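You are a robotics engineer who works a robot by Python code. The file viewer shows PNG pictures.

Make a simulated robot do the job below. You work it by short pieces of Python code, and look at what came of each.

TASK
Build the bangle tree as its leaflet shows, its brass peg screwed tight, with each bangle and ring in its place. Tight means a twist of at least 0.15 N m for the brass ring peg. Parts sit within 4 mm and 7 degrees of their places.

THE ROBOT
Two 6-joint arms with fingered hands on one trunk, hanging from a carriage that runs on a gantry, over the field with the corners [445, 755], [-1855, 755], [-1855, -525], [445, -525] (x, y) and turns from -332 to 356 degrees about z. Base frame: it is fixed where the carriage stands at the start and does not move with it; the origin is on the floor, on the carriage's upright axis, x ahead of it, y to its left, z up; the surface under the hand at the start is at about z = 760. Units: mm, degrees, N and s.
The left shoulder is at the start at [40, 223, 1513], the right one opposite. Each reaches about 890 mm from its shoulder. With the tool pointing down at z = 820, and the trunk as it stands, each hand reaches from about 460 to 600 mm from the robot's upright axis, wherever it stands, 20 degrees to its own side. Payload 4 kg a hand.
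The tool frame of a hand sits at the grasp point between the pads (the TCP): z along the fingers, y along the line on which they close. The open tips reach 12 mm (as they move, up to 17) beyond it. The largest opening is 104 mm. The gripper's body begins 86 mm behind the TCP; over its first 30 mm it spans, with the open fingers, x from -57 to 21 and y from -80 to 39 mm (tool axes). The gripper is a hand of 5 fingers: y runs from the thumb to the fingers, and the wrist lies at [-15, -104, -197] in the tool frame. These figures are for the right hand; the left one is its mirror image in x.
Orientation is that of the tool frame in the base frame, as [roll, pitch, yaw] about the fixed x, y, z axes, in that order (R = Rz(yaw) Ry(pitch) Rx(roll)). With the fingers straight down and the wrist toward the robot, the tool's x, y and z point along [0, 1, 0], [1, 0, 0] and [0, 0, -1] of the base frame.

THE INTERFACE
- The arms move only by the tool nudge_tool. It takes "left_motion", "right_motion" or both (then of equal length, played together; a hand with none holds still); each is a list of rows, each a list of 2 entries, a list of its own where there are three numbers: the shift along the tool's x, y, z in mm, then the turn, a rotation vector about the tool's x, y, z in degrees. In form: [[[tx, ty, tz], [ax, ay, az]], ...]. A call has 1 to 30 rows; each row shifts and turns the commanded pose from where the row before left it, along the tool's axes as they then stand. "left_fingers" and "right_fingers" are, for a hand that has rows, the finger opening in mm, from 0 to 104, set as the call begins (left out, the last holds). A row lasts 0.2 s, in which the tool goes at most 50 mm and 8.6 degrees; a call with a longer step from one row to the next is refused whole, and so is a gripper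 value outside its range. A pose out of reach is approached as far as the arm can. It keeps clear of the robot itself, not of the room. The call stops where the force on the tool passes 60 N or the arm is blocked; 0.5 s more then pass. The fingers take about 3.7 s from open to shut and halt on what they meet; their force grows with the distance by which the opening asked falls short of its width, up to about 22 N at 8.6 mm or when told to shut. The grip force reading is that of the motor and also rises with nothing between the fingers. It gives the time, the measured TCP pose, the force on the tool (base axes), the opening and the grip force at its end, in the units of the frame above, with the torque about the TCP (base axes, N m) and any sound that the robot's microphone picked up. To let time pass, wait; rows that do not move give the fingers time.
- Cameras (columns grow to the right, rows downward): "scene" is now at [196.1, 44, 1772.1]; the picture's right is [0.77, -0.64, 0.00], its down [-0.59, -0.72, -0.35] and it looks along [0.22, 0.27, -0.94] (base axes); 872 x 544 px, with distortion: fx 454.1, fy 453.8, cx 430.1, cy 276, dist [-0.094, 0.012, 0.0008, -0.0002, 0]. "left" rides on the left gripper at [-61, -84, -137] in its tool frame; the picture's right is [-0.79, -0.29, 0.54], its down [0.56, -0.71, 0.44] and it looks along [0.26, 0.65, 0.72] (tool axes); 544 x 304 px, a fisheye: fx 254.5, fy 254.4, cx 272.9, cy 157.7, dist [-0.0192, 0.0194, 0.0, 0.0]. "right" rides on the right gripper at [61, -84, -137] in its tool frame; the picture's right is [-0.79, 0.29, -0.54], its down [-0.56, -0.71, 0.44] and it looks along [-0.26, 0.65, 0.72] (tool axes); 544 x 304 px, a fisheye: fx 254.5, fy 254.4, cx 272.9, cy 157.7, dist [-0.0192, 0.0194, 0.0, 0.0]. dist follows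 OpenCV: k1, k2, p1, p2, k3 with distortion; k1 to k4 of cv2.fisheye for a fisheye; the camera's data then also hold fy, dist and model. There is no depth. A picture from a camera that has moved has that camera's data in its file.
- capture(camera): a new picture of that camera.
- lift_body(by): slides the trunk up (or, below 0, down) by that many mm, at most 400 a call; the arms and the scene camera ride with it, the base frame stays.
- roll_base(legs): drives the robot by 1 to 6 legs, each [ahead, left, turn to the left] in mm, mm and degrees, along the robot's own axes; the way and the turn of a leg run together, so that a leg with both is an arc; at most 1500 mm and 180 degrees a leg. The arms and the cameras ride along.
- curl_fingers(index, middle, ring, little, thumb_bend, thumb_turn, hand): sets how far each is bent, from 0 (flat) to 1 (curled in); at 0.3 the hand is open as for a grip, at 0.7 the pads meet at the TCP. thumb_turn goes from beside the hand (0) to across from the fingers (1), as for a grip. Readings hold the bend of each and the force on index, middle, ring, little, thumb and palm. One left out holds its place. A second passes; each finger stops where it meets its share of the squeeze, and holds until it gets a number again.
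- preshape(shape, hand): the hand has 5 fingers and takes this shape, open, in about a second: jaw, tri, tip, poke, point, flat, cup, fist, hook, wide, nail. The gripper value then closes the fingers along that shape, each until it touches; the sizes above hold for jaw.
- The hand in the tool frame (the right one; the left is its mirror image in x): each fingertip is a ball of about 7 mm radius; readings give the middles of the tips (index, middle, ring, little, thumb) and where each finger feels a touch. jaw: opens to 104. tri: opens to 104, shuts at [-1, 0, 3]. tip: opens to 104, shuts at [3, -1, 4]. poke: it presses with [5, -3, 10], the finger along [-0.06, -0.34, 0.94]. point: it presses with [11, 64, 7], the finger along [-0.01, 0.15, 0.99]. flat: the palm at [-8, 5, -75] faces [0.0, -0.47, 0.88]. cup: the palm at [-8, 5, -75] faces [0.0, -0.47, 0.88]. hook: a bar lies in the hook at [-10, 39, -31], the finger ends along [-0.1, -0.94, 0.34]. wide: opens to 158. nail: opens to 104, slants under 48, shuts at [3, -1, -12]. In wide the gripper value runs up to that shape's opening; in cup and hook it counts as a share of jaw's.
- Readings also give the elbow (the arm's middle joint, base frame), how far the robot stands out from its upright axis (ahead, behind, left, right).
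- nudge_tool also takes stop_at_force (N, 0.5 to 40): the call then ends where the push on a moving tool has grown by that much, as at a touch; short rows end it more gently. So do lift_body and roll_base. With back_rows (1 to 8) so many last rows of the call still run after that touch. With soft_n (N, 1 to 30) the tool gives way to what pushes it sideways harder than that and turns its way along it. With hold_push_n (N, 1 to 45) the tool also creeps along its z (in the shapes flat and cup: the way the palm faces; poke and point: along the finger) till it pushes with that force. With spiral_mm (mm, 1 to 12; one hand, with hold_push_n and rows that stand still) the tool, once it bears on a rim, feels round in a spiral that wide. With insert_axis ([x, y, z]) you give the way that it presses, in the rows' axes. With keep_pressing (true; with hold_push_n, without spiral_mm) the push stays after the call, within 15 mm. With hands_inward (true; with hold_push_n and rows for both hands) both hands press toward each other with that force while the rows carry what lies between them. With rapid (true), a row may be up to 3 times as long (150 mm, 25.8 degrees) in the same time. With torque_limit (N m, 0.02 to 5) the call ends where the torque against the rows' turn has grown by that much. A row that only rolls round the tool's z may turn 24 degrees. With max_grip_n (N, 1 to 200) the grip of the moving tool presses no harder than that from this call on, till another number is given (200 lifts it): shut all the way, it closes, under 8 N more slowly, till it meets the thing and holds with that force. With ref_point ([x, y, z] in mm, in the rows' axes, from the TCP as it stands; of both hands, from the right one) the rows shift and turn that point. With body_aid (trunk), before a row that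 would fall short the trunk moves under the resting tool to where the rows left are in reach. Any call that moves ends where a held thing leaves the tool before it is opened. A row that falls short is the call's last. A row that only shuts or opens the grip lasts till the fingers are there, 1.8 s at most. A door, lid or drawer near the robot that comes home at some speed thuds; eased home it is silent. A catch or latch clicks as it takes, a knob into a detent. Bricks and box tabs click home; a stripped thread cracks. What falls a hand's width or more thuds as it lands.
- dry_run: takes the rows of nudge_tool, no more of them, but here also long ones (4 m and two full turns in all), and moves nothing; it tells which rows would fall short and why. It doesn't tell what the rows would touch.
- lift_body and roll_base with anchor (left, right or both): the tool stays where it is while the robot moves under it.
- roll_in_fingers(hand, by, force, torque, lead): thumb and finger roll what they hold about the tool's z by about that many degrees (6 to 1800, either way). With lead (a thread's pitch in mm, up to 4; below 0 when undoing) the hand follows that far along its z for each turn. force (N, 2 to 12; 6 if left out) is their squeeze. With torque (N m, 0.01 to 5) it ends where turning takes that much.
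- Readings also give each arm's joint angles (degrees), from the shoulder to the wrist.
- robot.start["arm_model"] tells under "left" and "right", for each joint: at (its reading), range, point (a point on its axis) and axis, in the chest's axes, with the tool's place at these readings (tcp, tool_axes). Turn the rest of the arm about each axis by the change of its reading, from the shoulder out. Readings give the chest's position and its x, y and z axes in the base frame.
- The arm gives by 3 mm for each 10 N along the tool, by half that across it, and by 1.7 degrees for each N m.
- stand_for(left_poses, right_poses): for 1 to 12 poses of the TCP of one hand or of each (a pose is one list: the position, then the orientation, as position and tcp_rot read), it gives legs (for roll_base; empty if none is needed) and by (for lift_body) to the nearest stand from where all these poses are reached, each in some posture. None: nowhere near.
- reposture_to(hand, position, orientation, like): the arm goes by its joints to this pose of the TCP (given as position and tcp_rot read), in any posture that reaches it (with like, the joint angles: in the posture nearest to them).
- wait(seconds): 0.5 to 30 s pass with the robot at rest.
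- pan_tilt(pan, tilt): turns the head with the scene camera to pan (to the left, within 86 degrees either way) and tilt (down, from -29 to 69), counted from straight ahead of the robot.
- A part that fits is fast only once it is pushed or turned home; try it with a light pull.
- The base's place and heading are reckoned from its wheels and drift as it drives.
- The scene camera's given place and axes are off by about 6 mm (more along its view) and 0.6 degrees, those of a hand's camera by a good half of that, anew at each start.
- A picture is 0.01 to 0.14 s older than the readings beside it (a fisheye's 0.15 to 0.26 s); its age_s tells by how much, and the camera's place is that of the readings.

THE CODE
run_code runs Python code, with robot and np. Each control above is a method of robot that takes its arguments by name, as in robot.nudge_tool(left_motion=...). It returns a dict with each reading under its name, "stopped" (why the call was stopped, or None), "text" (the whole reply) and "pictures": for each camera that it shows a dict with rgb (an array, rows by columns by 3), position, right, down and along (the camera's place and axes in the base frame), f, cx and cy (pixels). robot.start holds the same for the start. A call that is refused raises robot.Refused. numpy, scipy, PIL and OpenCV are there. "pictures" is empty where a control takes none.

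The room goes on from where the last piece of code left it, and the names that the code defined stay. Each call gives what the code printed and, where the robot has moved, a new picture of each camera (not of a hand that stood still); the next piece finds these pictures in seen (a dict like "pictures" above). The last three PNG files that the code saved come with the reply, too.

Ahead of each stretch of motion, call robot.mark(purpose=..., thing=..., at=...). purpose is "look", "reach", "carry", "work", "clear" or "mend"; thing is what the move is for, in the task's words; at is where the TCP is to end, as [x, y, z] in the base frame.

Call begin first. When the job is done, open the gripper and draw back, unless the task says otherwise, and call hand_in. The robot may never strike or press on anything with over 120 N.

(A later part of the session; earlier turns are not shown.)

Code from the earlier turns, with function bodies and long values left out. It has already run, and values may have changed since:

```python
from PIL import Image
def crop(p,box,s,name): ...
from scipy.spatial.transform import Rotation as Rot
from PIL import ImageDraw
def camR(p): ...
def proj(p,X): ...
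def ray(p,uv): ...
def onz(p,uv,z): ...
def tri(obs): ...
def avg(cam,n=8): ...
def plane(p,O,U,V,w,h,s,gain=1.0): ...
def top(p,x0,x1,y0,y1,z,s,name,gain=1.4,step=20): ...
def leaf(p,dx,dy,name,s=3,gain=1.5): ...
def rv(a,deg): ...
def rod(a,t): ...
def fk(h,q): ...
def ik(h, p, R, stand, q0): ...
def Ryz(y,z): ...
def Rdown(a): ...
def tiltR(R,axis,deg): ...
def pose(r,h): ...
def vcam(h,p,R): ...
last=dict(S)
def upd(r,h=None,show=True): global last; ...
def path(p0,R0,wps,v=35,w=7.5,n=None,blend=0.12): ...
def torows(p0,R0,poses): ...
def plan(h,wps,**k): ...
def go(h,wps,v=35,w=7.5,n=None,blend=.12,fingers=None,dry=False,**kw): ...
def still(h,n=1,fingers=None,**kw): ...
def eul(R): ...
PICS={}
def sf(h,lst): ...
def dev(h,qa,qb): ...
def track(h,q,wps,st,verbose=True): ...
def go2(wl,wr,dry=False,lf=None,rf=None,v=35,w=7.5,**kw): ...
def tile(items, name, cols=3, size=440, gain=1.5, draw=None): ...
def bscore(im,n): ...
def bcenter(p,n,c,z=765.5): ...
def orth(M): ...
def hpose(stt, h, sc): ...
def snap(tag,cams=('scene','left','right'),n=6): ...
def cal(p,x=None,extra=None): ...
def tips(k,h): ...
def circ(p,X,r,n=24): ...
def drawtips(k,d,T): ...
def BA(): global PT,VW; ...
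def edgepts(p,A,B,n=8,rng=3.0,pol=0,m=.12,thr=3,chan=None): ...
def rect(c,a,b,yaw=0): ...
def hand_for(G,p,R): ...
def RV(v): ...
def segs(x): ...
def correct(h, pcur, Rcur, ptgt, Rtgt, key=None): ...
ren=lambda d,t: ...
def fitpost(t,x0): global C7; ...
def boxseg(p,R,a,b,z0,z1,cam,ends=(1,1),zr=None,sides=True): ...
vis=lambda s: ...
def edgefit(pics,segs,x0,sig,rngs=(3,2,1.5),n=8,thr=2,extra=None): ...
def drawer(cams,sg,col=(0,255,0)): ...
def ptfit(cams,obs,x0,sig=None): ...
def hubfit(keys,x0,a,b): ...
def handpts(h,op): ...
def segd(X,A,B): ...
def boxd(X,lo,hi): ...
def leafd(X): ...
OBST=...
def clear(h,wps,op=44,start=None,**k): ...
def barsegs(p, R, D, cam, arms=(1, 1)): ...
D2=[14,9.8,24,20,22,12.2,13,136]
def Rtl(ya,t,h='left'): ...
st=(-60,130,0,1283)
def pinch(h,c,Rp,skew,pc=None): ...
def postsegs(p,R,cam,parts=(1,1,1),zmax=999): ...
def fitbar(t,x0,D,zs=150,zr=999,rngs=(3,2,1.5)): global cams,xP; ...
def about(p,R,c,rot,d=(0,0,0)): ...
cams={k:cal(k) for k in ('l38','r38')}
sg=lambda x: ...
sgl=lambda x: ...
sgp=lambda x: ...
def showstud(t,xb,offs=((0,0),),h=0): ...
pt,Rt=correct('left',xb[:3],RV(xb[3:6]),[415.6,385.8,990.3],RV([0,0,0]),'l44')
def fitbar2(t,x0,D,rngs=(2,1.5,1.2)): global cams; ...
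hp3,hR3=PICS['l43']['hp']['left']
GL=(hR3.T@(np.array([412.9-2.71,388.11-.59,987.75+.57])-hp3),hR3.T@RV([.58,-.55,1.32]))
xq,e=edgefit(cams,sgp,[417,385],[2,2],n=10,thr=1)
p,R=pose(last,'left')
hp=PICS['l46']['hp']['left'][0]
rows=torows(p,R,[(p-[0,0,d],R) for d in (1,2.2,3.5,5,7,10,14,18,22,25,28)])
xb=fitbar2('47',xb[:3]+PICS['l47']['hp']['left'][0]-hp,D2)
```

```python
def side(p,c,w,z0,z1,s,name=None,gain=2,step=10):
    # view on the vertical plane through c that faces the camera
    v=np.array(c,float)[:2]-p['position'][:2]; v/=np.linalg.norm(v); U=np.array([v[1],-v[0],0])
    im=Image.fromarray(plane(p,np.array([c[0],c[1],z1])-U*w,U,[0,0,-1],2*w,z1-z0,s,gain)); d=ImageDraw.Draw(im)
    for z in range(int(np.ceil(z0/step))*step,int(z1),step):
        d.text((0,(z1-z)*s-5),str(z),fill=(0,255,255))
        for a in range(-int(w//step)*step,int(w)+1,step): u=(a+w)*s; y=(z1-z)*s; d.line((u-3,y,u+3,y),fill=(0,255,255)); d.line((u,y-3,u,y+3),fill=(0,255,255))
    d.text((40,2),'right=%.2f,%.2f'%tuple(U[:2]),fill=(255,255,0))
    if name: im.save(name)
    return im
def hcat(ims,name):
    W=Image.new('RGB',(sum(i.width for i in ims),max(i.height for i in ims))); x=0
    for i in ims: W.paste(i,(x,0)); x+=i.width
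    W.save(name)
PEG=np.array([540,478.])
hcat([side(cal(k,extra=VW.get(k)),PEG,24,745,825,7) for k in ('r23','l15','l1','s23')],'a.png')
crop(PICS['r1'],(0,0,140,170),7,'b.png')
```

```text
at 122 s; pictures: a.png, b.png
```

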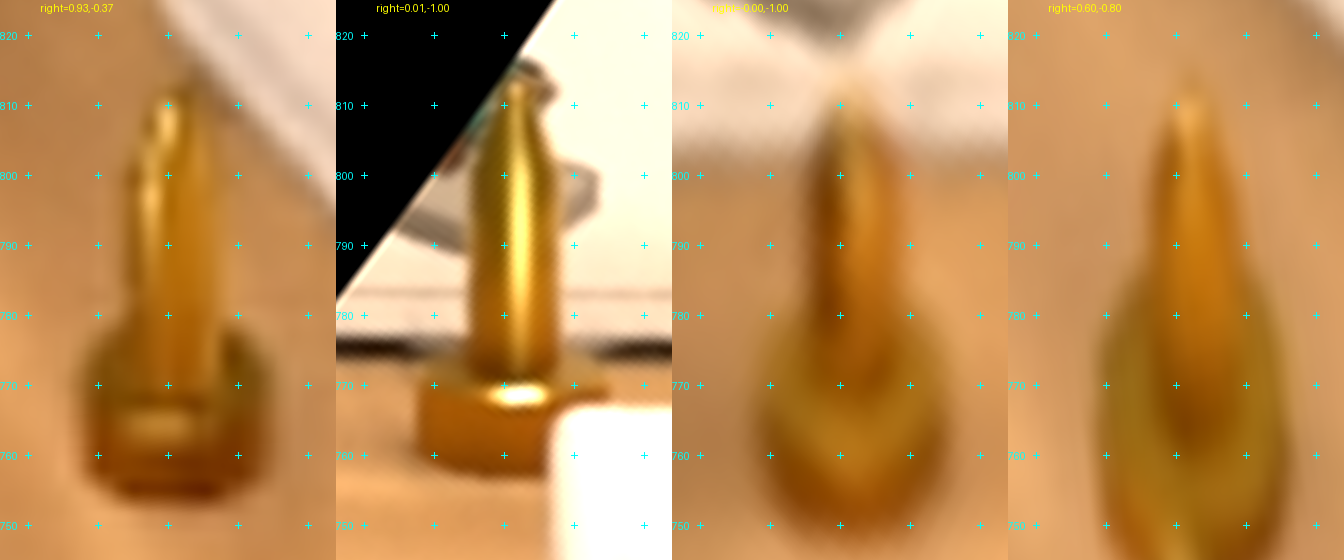

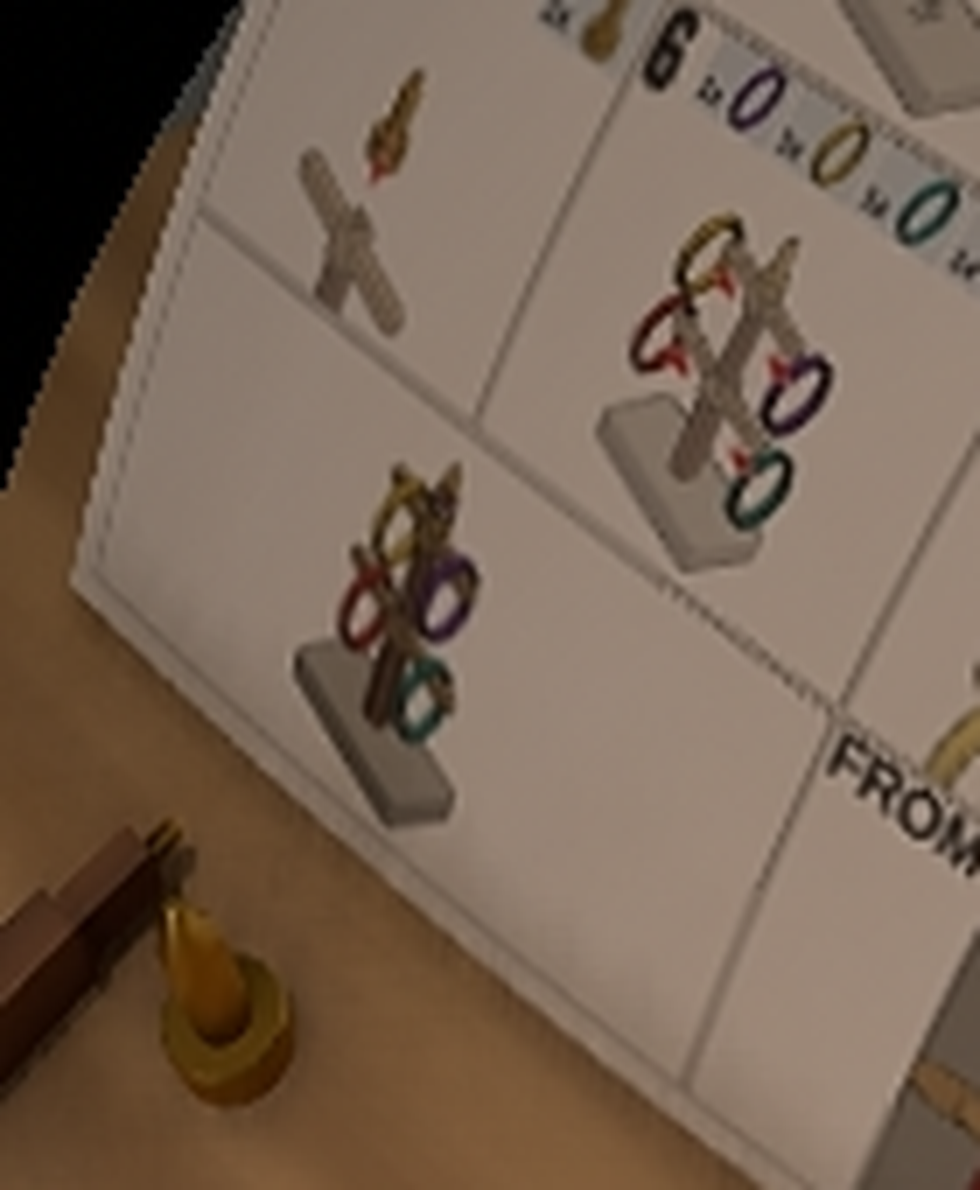

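```python
p,R=pose(last,'left')
robot.mark(purpose='clear',thing='short bar',at=[float(v) for v in p+[0,10,40]])
still('left',1,fingers=32)
OBST['bar2']=lambda X:segd(X,[416,320,966],[416,452,966])-9
OBST.pop('peg')
PEG=np.array([540.3,476.7]); PCs=np.array([-2.7,-.3,3.7])
for yaw in (-35,-45):
    pg,Rg=pinch('left',[*PEG,786],Rdown(yaw),14,PCs)
    wps=[(p+[3,8,45],None),([505,465,975],Rtl(-25,6)),(pg+[0,0,45],Rg),(pg,Rg)]
    clear('left',wps,32); clear('left',[(pg,Rg)],32,start=(pg+[0,0,100],Rg)); track('left',np.array(last['left_joint angles']),wps,st); go('left',wps,dry=True)
for ch in (1283,1363):
  for yaw in (40,0,-40,-80): print(ch,yaw,ik('left',[416,386,1018],Rdown(yaw),(-60,130,0,ch),[10,10,0,120,10,-90,yaw])[:3])
```

```text
t 123.3 stopped: None
  left position=[413.3, 392.3, 968.1] tcp_rot=[-175.5, 23.0, 103.1] ft_force=[0.0, 0.2, -0.2] moment=[-0.02, 0.03, -0.02] opening=31.8 grasp_force=0.0 finger forces=[0.1, 0.0, 0.0, 0.0, 0.0, 0.1] joint angles=[7.1, 16.7, 0.0, 129.0, 25.7, -94.8, 35.4]
  > left_mean force: [0.15, -0.17, 0.42]
  > right_mean force: [0.0, 0.3, -0.06]
  > left joints allow a turn about the tool's z of: [120.0, -40.0]
{'post': (0, 1, 18), 'table': (18, 59, 0), 'base': (41, 59, 19), 'leaf': (16, 59, 6), 'bar1': (22, 59, 25), 'bar2': (-10, 53, 25)}
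{'post': (32, 21, 25), 'table': (18, 59, 0), 'base': (41, 59, 19), 'leaf': (16, 59, 6), 'bar1': (22, 59, 25), 'bar2': (-9, 34, 25)}
    [ 416.4  400.6 1013.5] [  11.96   21.73    0.    131.53   31.26 -100.09   40.62] err 0 marg 12 sing 98 elb [ 75.92 480.41 976.56] wr [ 308.3   471.64 1195.92]
    [505 465 975] [ 26.54  24.77   0.   102.03  43.91 -92.84 -10.97] err 0 marg 17 sing 93 elb [ 146.75  497.16 1017.01] wr [ 425.39  541.28 1169.57]
    [541.55 479.11 834.7 ] [ 24.17  16.03   0.    80.83  29.88 -71.31 -24.07] err 0 marg 25 sing 71 elb [143.09 448.03 993.67] wr [ 449.45  530.48 1031.91]
    [541.55 479.11 789.7 ] [ 23.95  14.76   0.    73.45  30.08 -64.55 -27.85] err 0 marg 38 sing 65 elb [142.78 440.67 991.18] wr [449.45 530.48 986.91]
14 every row is in reach
left fingertips at the last pose, as now bent (base frame): [[560.0, 463.0, 787.0], [542.0, 489.0, 838.0], [545.0, 505.0, 846.0], [549.0, 520.0, 853.0], [518.0, 487.0, 787.0]]
{'post': (0, 1, 18), 'table': (18, 59, 0), 'base': (46, 59, 19), 'leaf': (17, 59, 6), 'bar1': (21, 59, 25), 'bar2': (-6, 53, 25)}
{'post': (48, 19, 25), 'table': (18, 59, 0), 'base': (46, 58, 19), 'leaf': (17, 59, 6), 'bar1': (21, 59, 25), 'bar2': (-5, 37, 25)}
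    [ 416.4  400.6 1013.5] [  11.96   21.73    0.    131.53   31.26 -100.09   40.62] err 0 marg 12 sing 98 elb [ 75.92 480.41 976.56] wr [ 308.3   471.64 1195.92]
    [505 465 975] [ 26.54  24.77   0.   102.03  43.91 -92.84 -10.97] err 0 marg 17 sing 93 elb [ 146.75  497.16 1017.01] wr [ 425.39  541.28 1169.57]
    [541.95 478.86 834.7 ] [ 26.54  17.7    0.    77.62  37.3  -74.03 -35.11] err 0 marg 25 sing 74 elb [ 153.58  457.66 1003.25] wr [ 460.18  545.44 1031.92]
    [541.95 478.86 789.7 ] [ 26.58  16.35   0.    69.89  37.51 -67.71 -39.74] err 0 marg 39 sing 68 elb [ 154.89  449.87 1001.27] wr [460.18 545.44 986.92]
14 every row is in reach
left fingertips at the last pose, as now bent (base frame): [[557.0, 460.0, 786.0], [544.0, 488.0, 838.0], [550.0, 504.0, 846.0], [556.0, 518.0, 853.0], [521.0, 490.0, 787.0]]
1283 40 (array([  21.72,  -20.25,    0.  ,  118.03,  -44.13, -102.85,   17.78]), np.float64(1.486164907673348e-13), np.float64(2.7525490930878433))
1283 0 (array([  20.  ,   -4.71,    0.  ,  128.23,   -4.83, -111.11,   -3.12]), np.float64(3.125244669645634e-13), np.float64(3.8923061550557065))
1283 -40 (array([  20.03,   18.72,    0.  ,  127.46,   43.99, -108.72,  -12.38]), np.float64(2.8259821863848693e-13), np.float64(6.279805829382738))
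1283 -80 (array([  27.67,   24.69,    0.  ,  114.72,   71.86, -115.  ,  -40.76]), np.float64(3.2850380092318554), np.float64(1.4210854715202004e-14))
1363 40 (array([ 11.71, -18.75,   0.  , 113.62, -40.38, -91.  ,  25.38]), np.float64(3.279057997460912e-13), np.float64(4.252862744494152))
1363 0 (array([  9.47,  -4.18,   0.  , 123.32,  -3.73, -95.72,  -2.3 ]), np.float64(1.8741835245013124e-13), np.float64(18.818827192974773))
1363 -40 (array([ 11.48,  15.47,   0.  , 121.82,  37.74, -98.11, -21.48]), np.float64(1.074195693157594e-13), np.float64(16.88813213573981))
1363 -80 (array([  21.15,   20.  ,    0.  ,  109.13,   61.87, -110.78,  -52.2 ]), np.float64(4.8173875458831125e-12), np.float64(4.220091084573909))
at 123 s; pictures: scene, left
```

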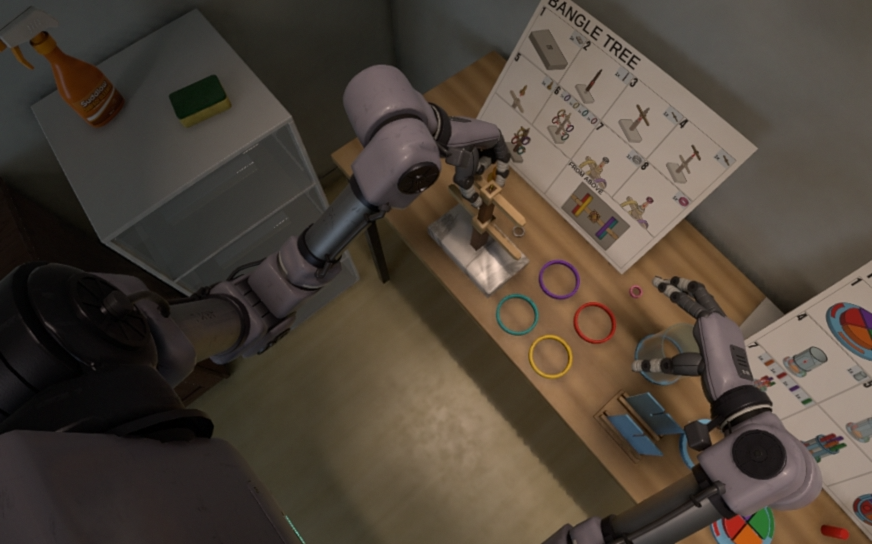

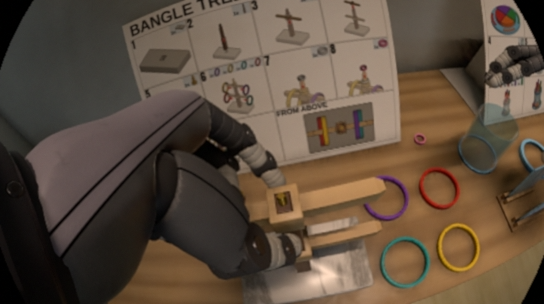

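```python
for yaw in (-72,-80):
    pg,Rg=pinch('left',[*PEG,787],Rdown(yaw),14,PCs)
    wps=[(p+[3,8,45],None),([515,480,965],Rtl(-40,4)),(pg+[0,0,45],Rg),(pg,Rg)]
    o=clear('left',wps,32); track('left',np.array(last['left_joint angles']),wps,st); r=go('left',wps,dry=True)
if 'every row' in r['text'] and o['bar2'][0]>20:
    robot.mark(purpose='reach',thing='brass ring peg',at=[float(v) for v in pg])
    go('left',wps[:3],v=30)
    snap('48'); print(last['left_fingertips'],tips('l48','left')[[0,4]])
    hcat([side(cal(k),PEG,30,745,855,6) for k in ('l48','r48','s48')],'a.png'); top(cal('l48'),505,575,440,510,772,9,'b.png',gain=2,step=10)
```

```text
{'post': (0, 1, 18), 'table': (19, 59, 0), 'leaf': (21, 59, 15), 'bar1': (43, 59, 25), 'bar2': (1, 0, 5)}
    [ 416.4  400.6 1013.5] [  11.96   21.73    0.    131.53   31.26 -100.09   40.62] err 0 marg 12 sing 98 elb [ 75.92 480.41 976.56] wr [ 308.3   471.64 1195.92]
    [515 480 965] [ 31.02  26.38   0.    92.78  51.98 -94.37 -28.74] err 0 marg 16 sing 92 elb [ 164.87  505.92 1034.44] wr [ 453.47  569.06 1160.69]
    [542.75 477.88 835.7 ] [ 36.54  19.23   0.    62.66  49.35 -84.91 -65.23] err 0 marg 22 sing 85 elb [ 197.8   466.37 1039.99] wr [ 500.12  574.32 1032.92]
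    [542.75 477.88 790.7 ] [ 38.1   17.84   0.    52.25  48.84 -78.82 -71.82] err 0 marg 33 sing 79 elb [ 205.99  458.45 1043.94] wr [500.13 574.32 987.92]
15 every row is in reach
left fingertips at the last pose, as now bent (base frame): [[549.0, 454.0, 787.0], [549.0, 486.0, 839.0], [561.0, 497.0, 847.0], [574.0, 507.0, 854.0], [530.0, 498.0, 788.0]]
{'post': (0, 1, 18), 'table': (19, 59, 0), 'leaf': (19, 59, 15), 'bar1': (54, 59, 25), 'bar2': (1, 0, 5)}
    [ 416.4  400.6 1013.5] [  11.96   21.73    0.    131.53   31.26 -100.09   40.62] err 0 marg 12 sing 98 elb [ 75.92 480.41 976.56] wr [ 308.3   471.64 1195.92]
    [515 480 965] [ 31.02  26.38   0.    92.78  51.98 -94.37 -28.74] err 0 marg 16 sing 92 elb [ 164.87  505.92 1034.44] wr [ 453.47  569.06 1160.69]
    [542.89 477.52 835.7 ] [ 40.61  18.86   0.    56.01  50.17 -88.35 -74.48] err 0 marg 22 sing 88 elb [ 215.    464.24 1055.53] wr [ 514.1   578.96 1032.92]
    [542.89 477.52 790.7 ] [ 43.43  17.48   0.    43.17  49.22 -81.6  -82.11] err 0 marg 30 sing 82 elb [ 227.65  456.37 1065.46] wr [514.11 578.96 987.92]
15 every row is in reach
left fingertips at the last pose, as now bent (base frame): [[545.0, 453.0, 787.0], [550.0, 484.0, 839.0], [564.0, 494.0, 847.0], [578.0, 502.0, 854.0], [533.0, 499.0, 788.0]]
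at 123 s; pictures: scene
```

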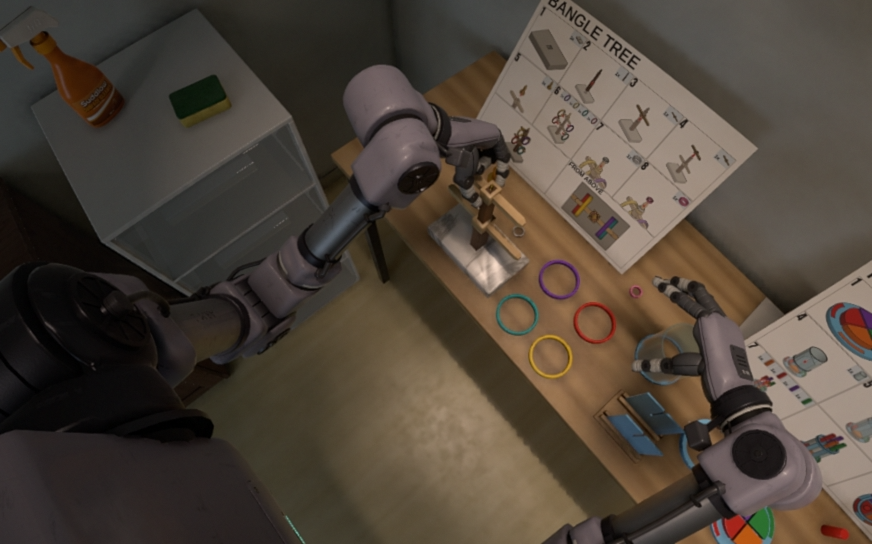

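```python
def handpts(h,op):
    o=op/2+7; P=[]; tp=last[h+'_shape'] in('tip','nail')
    for x in ((-9,) if tp else (-9,10)):
        P+=[(x,o,4,8),(x,o*.6+28,-14,9),(x,o*.35+44,-42,11),(x,o*.15+40,-65,11),(x,28,-88,13)]
    for x in ((10,31,50) if tp else (31,50)): P+=[(x,-8,-55,9),(x,15,-40,10),(x,30,-60,11),(x,25,-90,13)]
    P+=[(0,-o,2,9),(0,-o*.7-22,-18,10),(0,-o*.4-36,-48,13),(0,-45,-80,18),(0,-50,-110,22),(30,-20,-105,28),(15,-60,-145,36),(-61,-84,-137,25),(-40,-84,-160,18),(15,-104,-197,58)]
    P=np.array(P,float)
    if h=='right': P[:,0]*=-1
    return P
pg,Rg=pinch('left',[*PEG,787],Rdown(-76),14,PCs)
wps=[(p+[3,8,45],None),([515,480,965],Rtl(-40,4)),(pg+[0,0,45],Rg),(pg,Rg)]
o=clear('left',wps[1:],32,start=(wps[0][0],R))
if o['bar2'][0]>15:
    robot.mark(purpose='reach',thing='brass ring peg',at=[float(v) for v in pg])
    go('left',wps[:3],v=30)
    snap('48'); print(last['left_fingertips'],tips('l48','left')[[0,4]])
    hcat([side(cal(k),PEG,30,745,855,6) for k in ('l48','r48','s48')],'a.png'); top(cal('l48'),505,575,440,510,772,9,'b.png',gain=2,step=10)
```

```text
{'post': (9, 3, 17), 'table': (19, 59, 0), 'leaf': (20, 59, 14), 'bar1': (48, 59, 24), 'bar2': (13, 12, 17)}
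at 123 s; pictures: none, as the robot has not moved
```

```python
wps[0]=(p+[3,10,55],None); wps[1]=([515,480,975],Rtl(-40,4))
o=clear('left',wps[1:],32,start=(wps[0][0],R))
robot.mark(purpose='reach',thing='brass ring peg',at=[float(v) for v in pg])
go('left',wps[:3],v=30)
snap('48'); print(last['left_fingertips'],tips('l48','left')[[0,4]])
hcat([side(cal(k),PEG,30,745,855,6) for k in ('l48','r48','s48')],'a.png'); top(cal('l48'),505,575,440,510,772,9,'b.png',gain=2,step=10)
```

```text
{'post': (17, 4, 17), 'table': (19, 59, 0), 'leaf': (20, 59, 14), 'bar1': (48, 59, 24), 'bar2': (22, 12, 17)}
t 127.0 stopped: None
  left position=[541.8, 474.9, 836.2] tcp_rot=[179.7, -0.1, 27.9] ft_force=[-0.4, -0.1, 0.8] moment=[0.0, 0.01, 0.02] opening=31.1 grasp_force=0.1 finger forces=[0.0, 0.0, 0.0, 0.1, 0.0, 0.0] joint angles=[38.2, 19.0, 0.0, 60.2, 50.1, -86.8, -69.6]
  > left joints allow a turn about the tool's z of: [20.0, -180.0]
[[-7.0, 21.8, 4.7], [10.5, -4.4, -46.8], [26.7, -6.5, -56.2], [42.6, -9.3, -61.4], [0.3, -24.1, 2.7]] [[546.54 453.11 831.9 ]
 [531.53 497.1  833.71]]
at 127 s; pictures: scene, left, a.png, b.png
```

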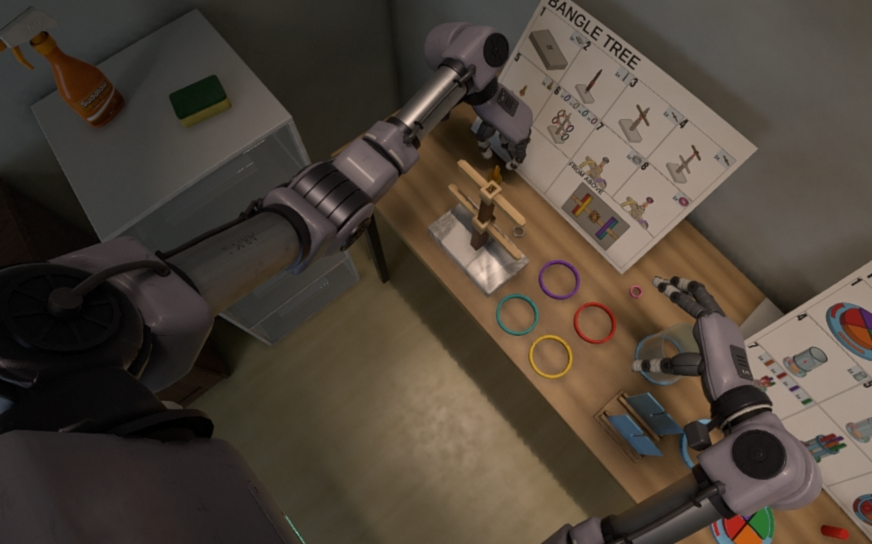

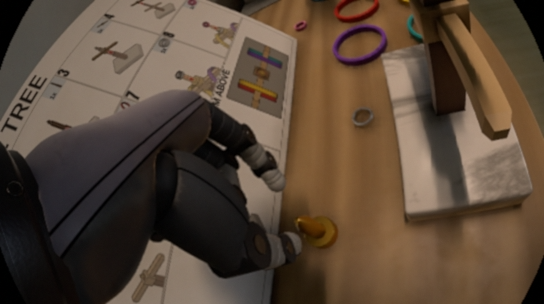

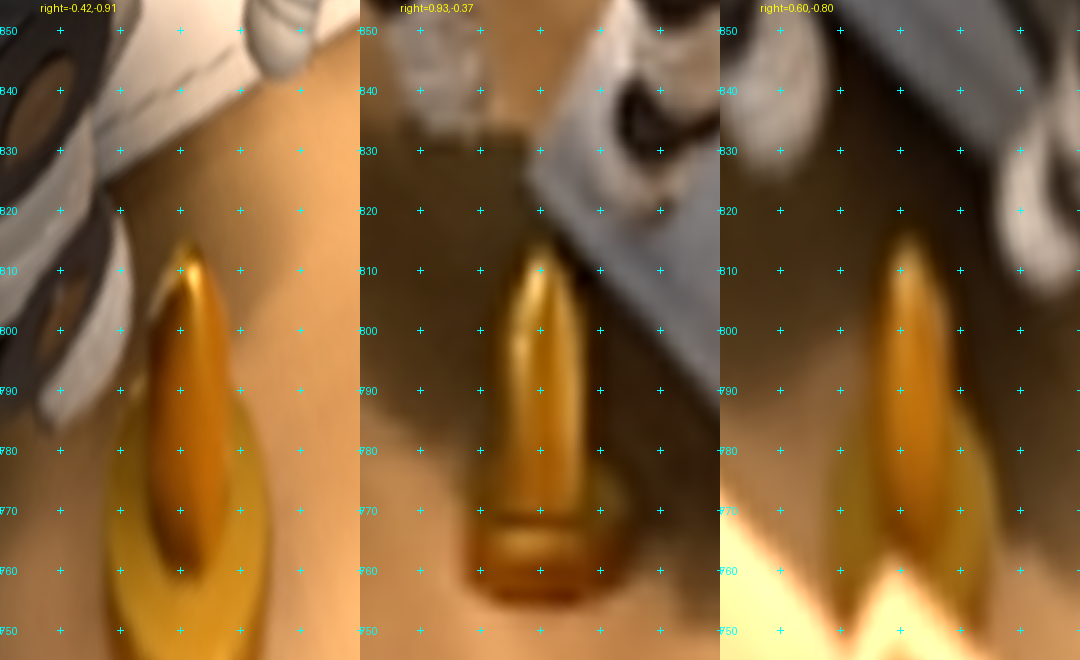

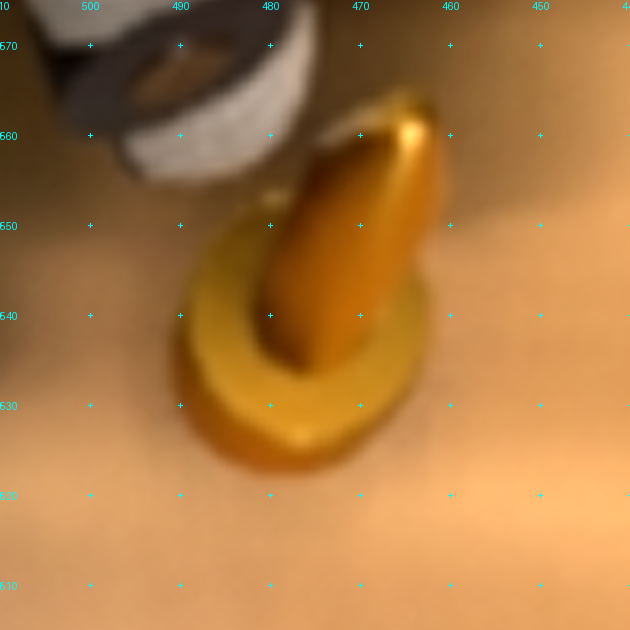

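```python
p,R=pose(last,'left')
go('left',[(p+[0.7,0.6,-46.5],None)],v=18,fingers=23)
snap('49',n=3); print(last['left_fingertips'],tips('l49','left')[[0,4]])
top(cal('l49'),505,575,440,510,772,9,'b.png',gain=2,step=10)
hcat([side(cal(k),PEG,30,745,855,6) for k in ('l49','r49')],'a.png')
```

```text
t 128.2 stopped: None
  left position=[543.9, 477.6, 789.7] tcp_rot=[179.9, 0.0, 27.9] ft_force=[0.1, -0.1, -0.3] moment=[0.01, 0.01, -0.03] opening=22.1 grasp_force=0.0 finger forces=[0.0, 0.0, 0.0, 0.0, 0.0, 0.0] joint angles=[40.6, 17.7, 0.0, 47.7, 49.4, -80.1, -77.2]
  > left joints allow a turn about the tool's z of: [10.0, -170.0]
[[-7.0, 18.1, 3.6], [10.5, -4.4, -46.8], [26.4, -6.9, -54.5], [42.1, -10.8, -61.9], [-0.1, -19.1, 2.9]] [[545.57 458.87 785.68]
 [534.24 494.97 786.3 ]]
at 128 s; pictures: scene, left, b.png, a.png
```

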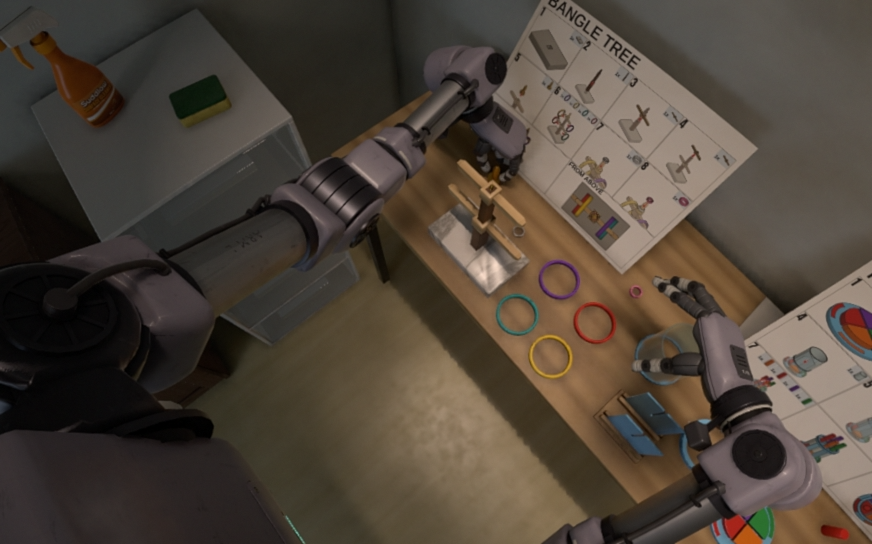

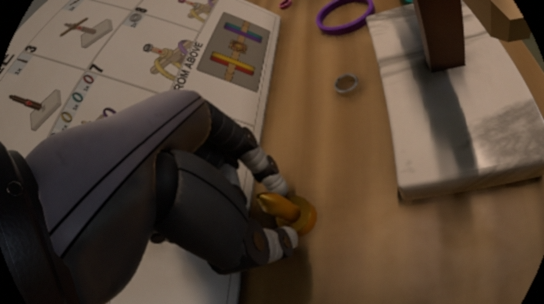

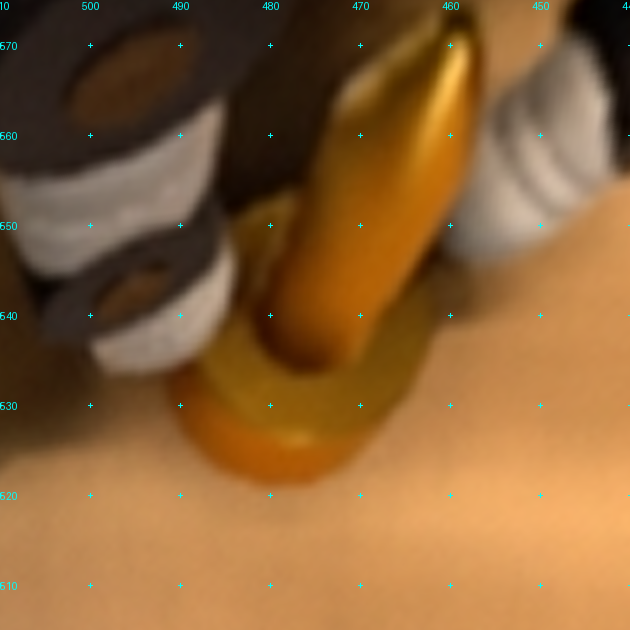

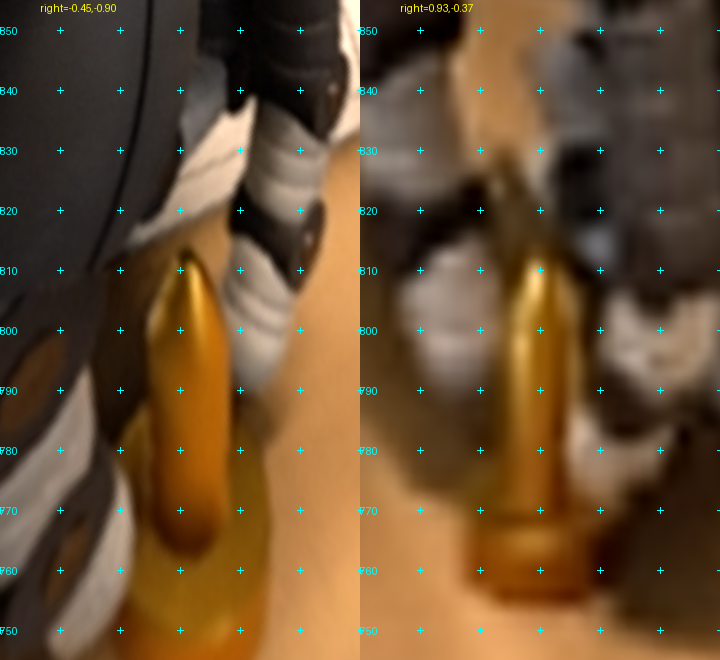

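```python
still('left',5,fingers=0,max_grip_n=6)
snap('50',n=3); print(last['left_fingertips'],tips('l50','left')[[0,4]])
top(cal('l50'),505,575,440,510,772,9,'b.png',gain=2,step=10)
hcat([side(cal(k),PEG,30,745,855,6) for k in ('l50','r50')],'a.png')
```

```text
t 130.2 stopped: None
  left position=[543.9, 477.2, 789.6] tcp_rot=[179.9, -0.1, 27.9] ft_force=[-0.6, -0.2, -0.4] moment=[-0.03, -0.01, 0.01] opening=10.0 grasp_force=6.2 finger forces=[5.9, 0.0, 0.0, 0.1, 6.0, 0.0] joint angles=[40.6, 17.7, 0.0, 47.8, 49.4, -80.1, -77.2]
  > left_mean force: [0.15, -0.15, 0.09]
  > left_touch: [[-5.1, 7.7, 4.4], -, -, -, [-1.4, -5.0, 2.9]]
  > right_mean force: [-0.08, 0.01, 0.01]
  > left joints allow a turn about the tool's z of: [10.0, -170.0]
[[-7.4, 12.2, 3.7], [9.7, -3.2, -56.8], [26.8, -6.0, -64.8], [41.9, -7.6, -69.0], [0.7, -9.8, 3.0]] [[542.72 463.65 785.85]
 [539.58 486.89 786.51]]
at 130 s; pictures: scene, left, b.png, a.png
```

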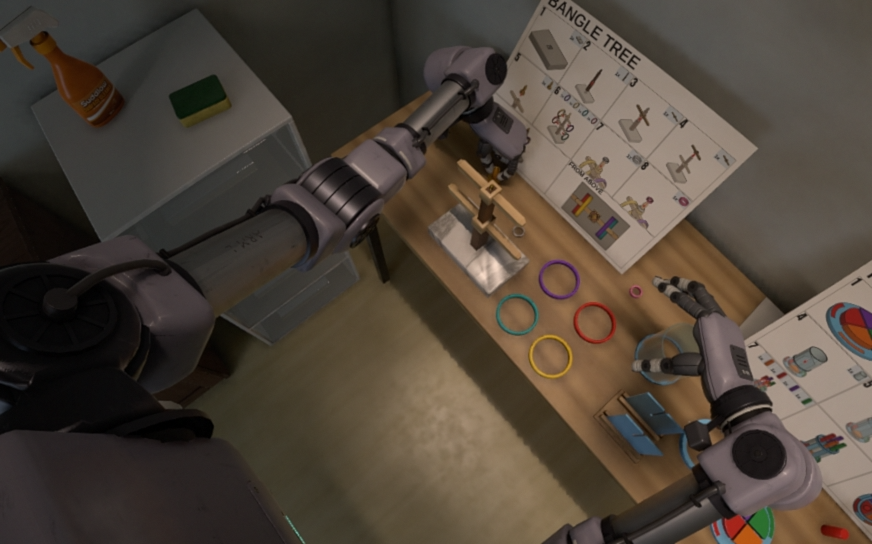

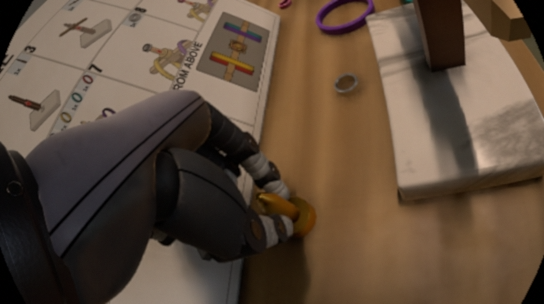

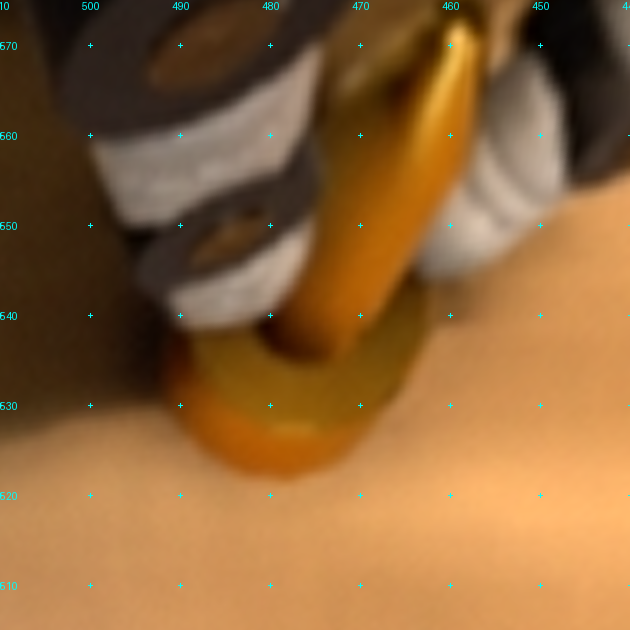

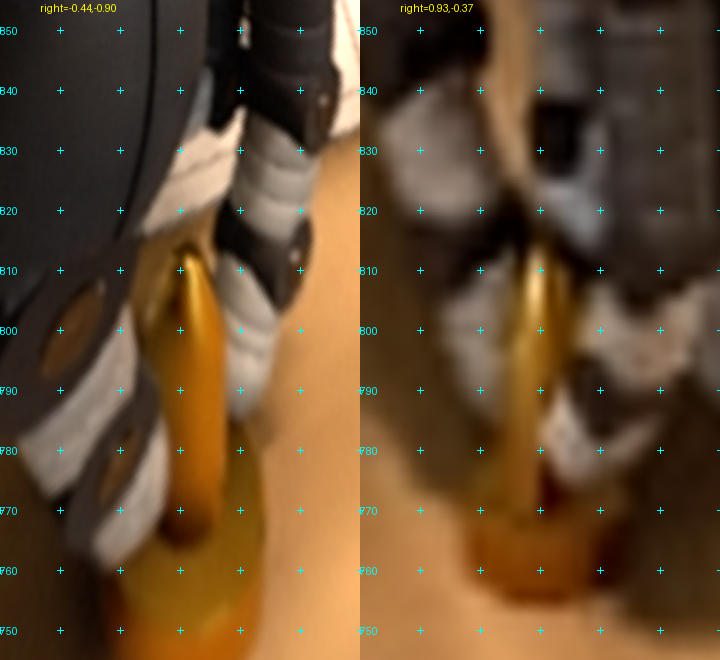

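```python
hp,hR=PICS['l50']['hp']['left']
G=(hR.T@(np.array([540.8,476,760.5])-hp),hR.T); print(G[0])
robot.mark(purpose='carry',thing='brass ring peg onto the stud of the post',at=[414,389,1016])
upd(robot.lift_body(by=80,anchor='right'))
st=(-60,130,0,1363)
p,R=pose(last,'left'); Ra=Rdown(0); pa=np.array([414.5,385.3,994])-Ra@G[0]
wps=[(p+[-5,0,90],None),([470,425,1035],Rdown(-25)),(pa+[8,6,10],Ra),(pa,Ra)]
clear('left',wps,12)
r=go('left',wps,dry=True,v=28,w=6)
if 'every row' in r['text']:
    go('left',wps,v=28,w=6)
    snap('51'); print(last['left_fingertips'],tips('l51','left')[[0,4]])
    TP=np.array([416.5,385.3])
    hcat([side(cal(k),TP,28,965,1060,8) for k in ('l51','r51','s51')],'a.png')
```

```text
[-3.36  0.33 29.03]
t 131.9 stopped: None
  left position=[543.5, 477.4, 868.7] tcp_rot=[180.0, 0.0, 27.9] ft_force=[0.4, -0.3, -0.4] moment=[-0.01, -0.02, -0.01] opening=10.0 grasp_force=5.8 finger forces=[5.9, 0.1, 0.1, 0.0, 6.0, 0.0] joint angles=[40.6, 17.7, 0.0, 47.6, 49.4, -80.0, -77.3]
  right position=[460.2, 100.1, 944.9] tcp_rot=[155.0, -27.9, 135.0] ft_force=[0.0, 0.3, 0.6] moment=[0.01, -0.02, 0.0] opening=103.7 grasp_force=0.1 finger forces=[0.1, 0.0, 0.1, 0.1, 0.1, 0.1] joint angles=[10.2, -8.6, 0.0, 98.9, 46.7, -73.2, -28.2]
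  > left_touch: [[-5.1, 8.5, 3.7], -, -, -, [-1.6, -5.7, 2.4]]
{'post': (15, 59, 0), 'leaf': (59, 0, 14), 'bar2': (37, 59, 0)}
16 every row is in reach
left fingertips at the last pose, as now bent (base frame): [[426.0, 382.0, 1020.0], [411.0, 399.0, 1083.0], [409.0, 416.0, 1089.0], [406.0, 432.0, 1094.0], [404.0, 390.0, 1021.0]]
t 135.6 stopped: None
  left position=[415.2, 387.4, 1025.3] tcp_rot=[180.0, 0.2, 89.8] ft_force=[-0.1, 0.6, -1.4] moment=[-0.02, -0.01, -0.02] opening=10.3 grasp_force=6.3 finger forces=[5.9, 0.0, 0.1, 0.1, 5.8, 0.0] joint angles=[9.7, -3.5, 0.0, 124.4, -2.9, -96.9, -2.0]
  > left_touch: [[-4.9, 7.6, 3.9], -, -, -, [-1.7, -4.8, 2.9]]
  > left joints allow a turn about the tool's z of: [80.0, -10.0]
[[-7.4, 12.2, 3.7], [9.9, -2.9, -58.7], [27.2, -3.3, -64.2], [42.5, -7.0, -70.3], [0.1, -11.1, 3.1]] [[ 426.98  380.68 1020.89]
 [ 403.7   388.25 1021.43]]
at 136 s; pictures: scene, left, a.png
```

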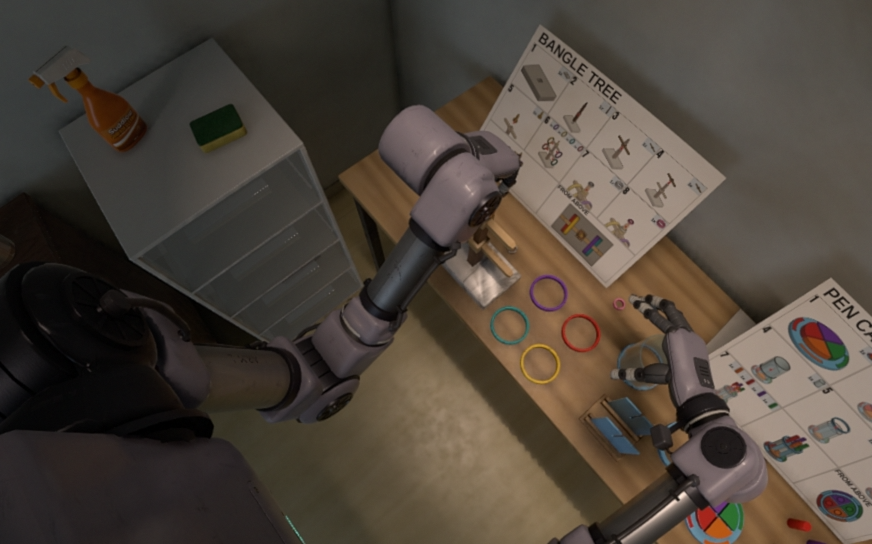

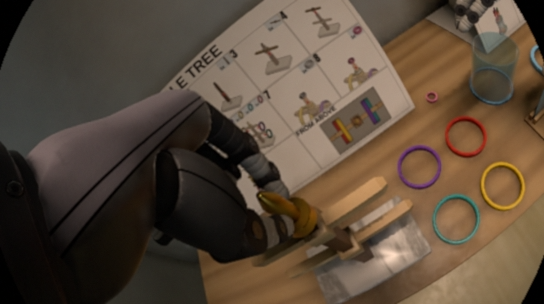

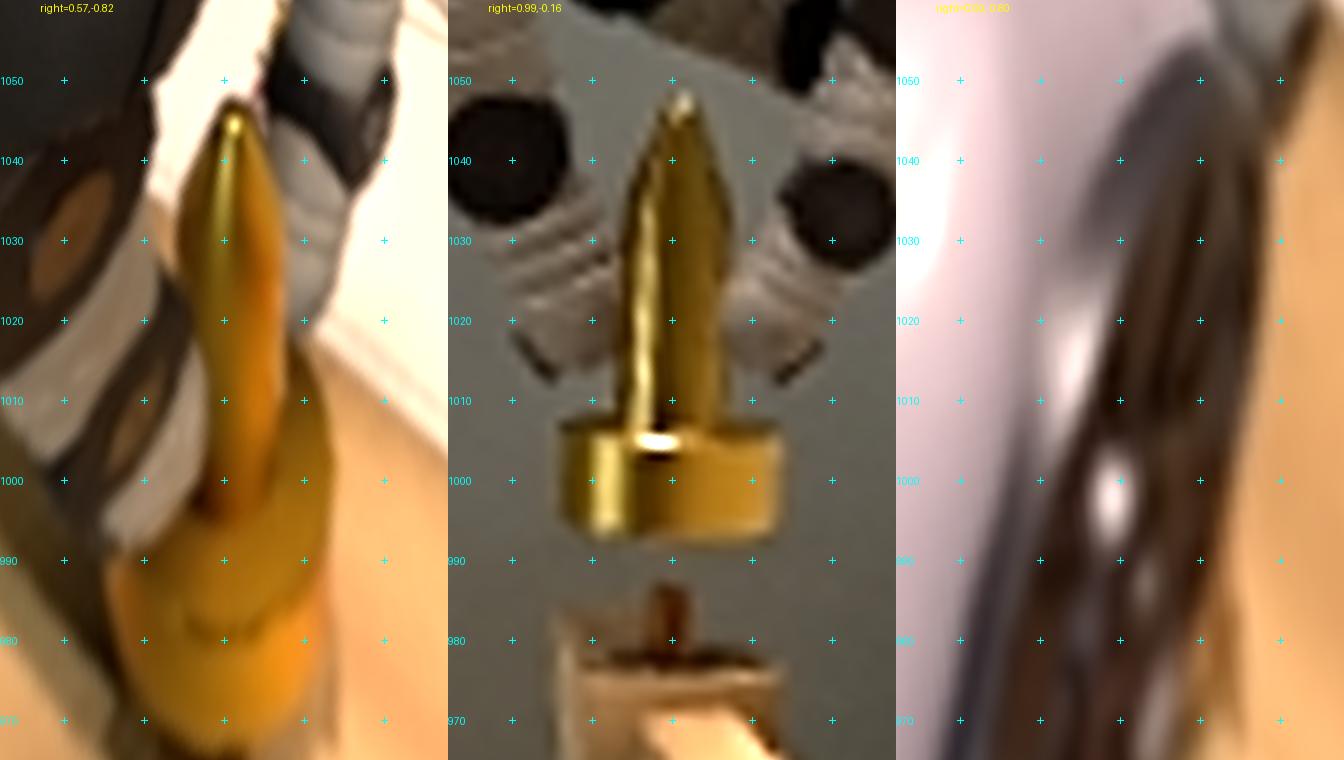

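```python
cams={'l51':cal('l51')}
def sg(x):
    s=barsegs(np.array([x[0],x[1],966]),RV([0,0,x[2]]),D2,cams['l51']['position'],(1,0))[4:]
    return {'l51':s}
xu,e=edgefit(cams,sg,[415.5,385.3,0],[3,3,2],n=8,thr=1); print(xu,e)
tile([('l51',335,215,60)],'b.png',cols=1,size=800,draw=drawer(cams,sg(xu)),gain=1.8)
top(cal('l51'),385,445,300,420,972.5,8,'a.png',gain=1.6,step=10)
```

```text
[415.09 384.52   0.9 ] 0.22972254276509207
at 136 s; pictures: b.png, a.png
```

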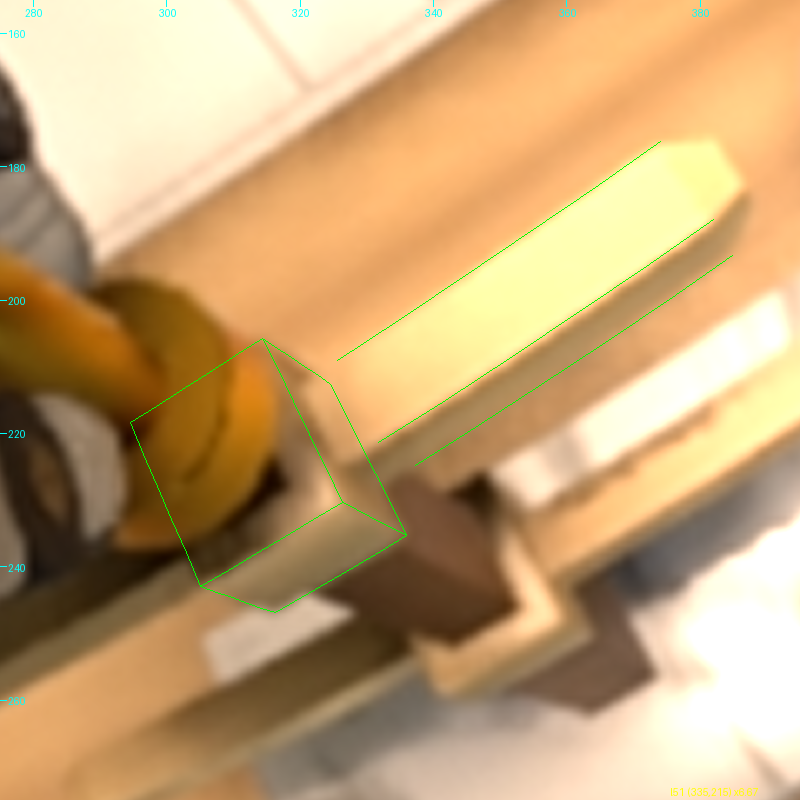

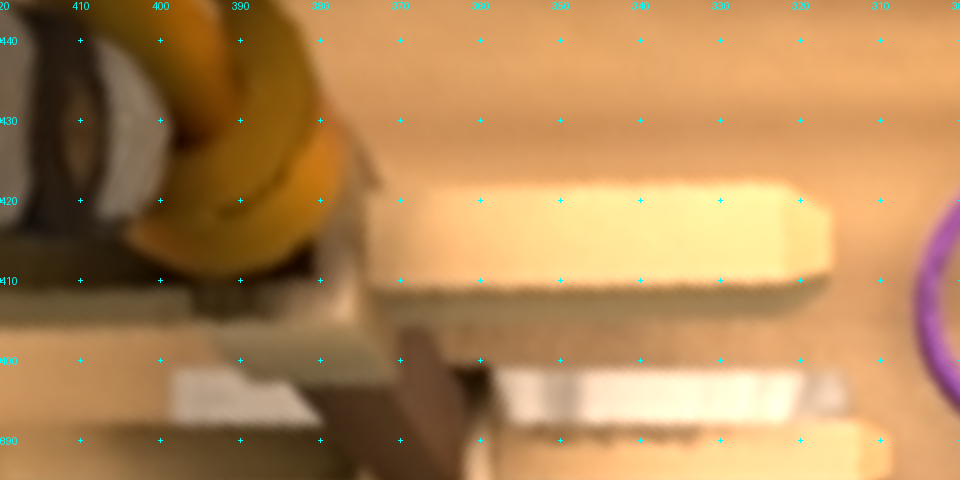

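```python
p,R=pose(last,'left'); pb=p+R@G[0]
pt,Rt=about(p,R,pb,[-1.6,-1.35,0],[-.15,-1.0,-5.5])
go('left',[(pt,Rt)],v=4,w=2)
snap('52')
hcat([side(cal(k),TP,24,965,1050,10) for k in ('l52','r52')],'a.png')
cams={'l51':cal('l52')}
xu,e=edgefit(cams,sg,xu,[3,3,2],n=8,thr=1); print(xu,e,(xu[:2]-TP)@[.57,-.82])
```

```text
t 136.6 stopped: None
  left position=[415.1, 387.8, 1019.9] tcp_rot=[178.5, 1.8, 90.2] ft_force=[1.1, 0.6, -1.5] moment=[0.0, 0.0, 0.03] opening=10.3 grasp_force=5.8 finger forces=[5.9, 0.1, 0.0, 0.1, 5.9, 0.0] joint angles=[7.8, -2.1, 0.0, 124.9, -0.5, -94.4, 0.1]
  > left_touch: [[-5.0, 8.8, 3.7], -, -, -, [-2.3, -5.3, 2.5]]
  > left joints allow a turn about the tool's z of: [90.0, -10.0]
[415.08 385.59   1.02] 0.21441177815265947 -1.044433868415029
at 137 s; pictures: scene, left, a.png
```

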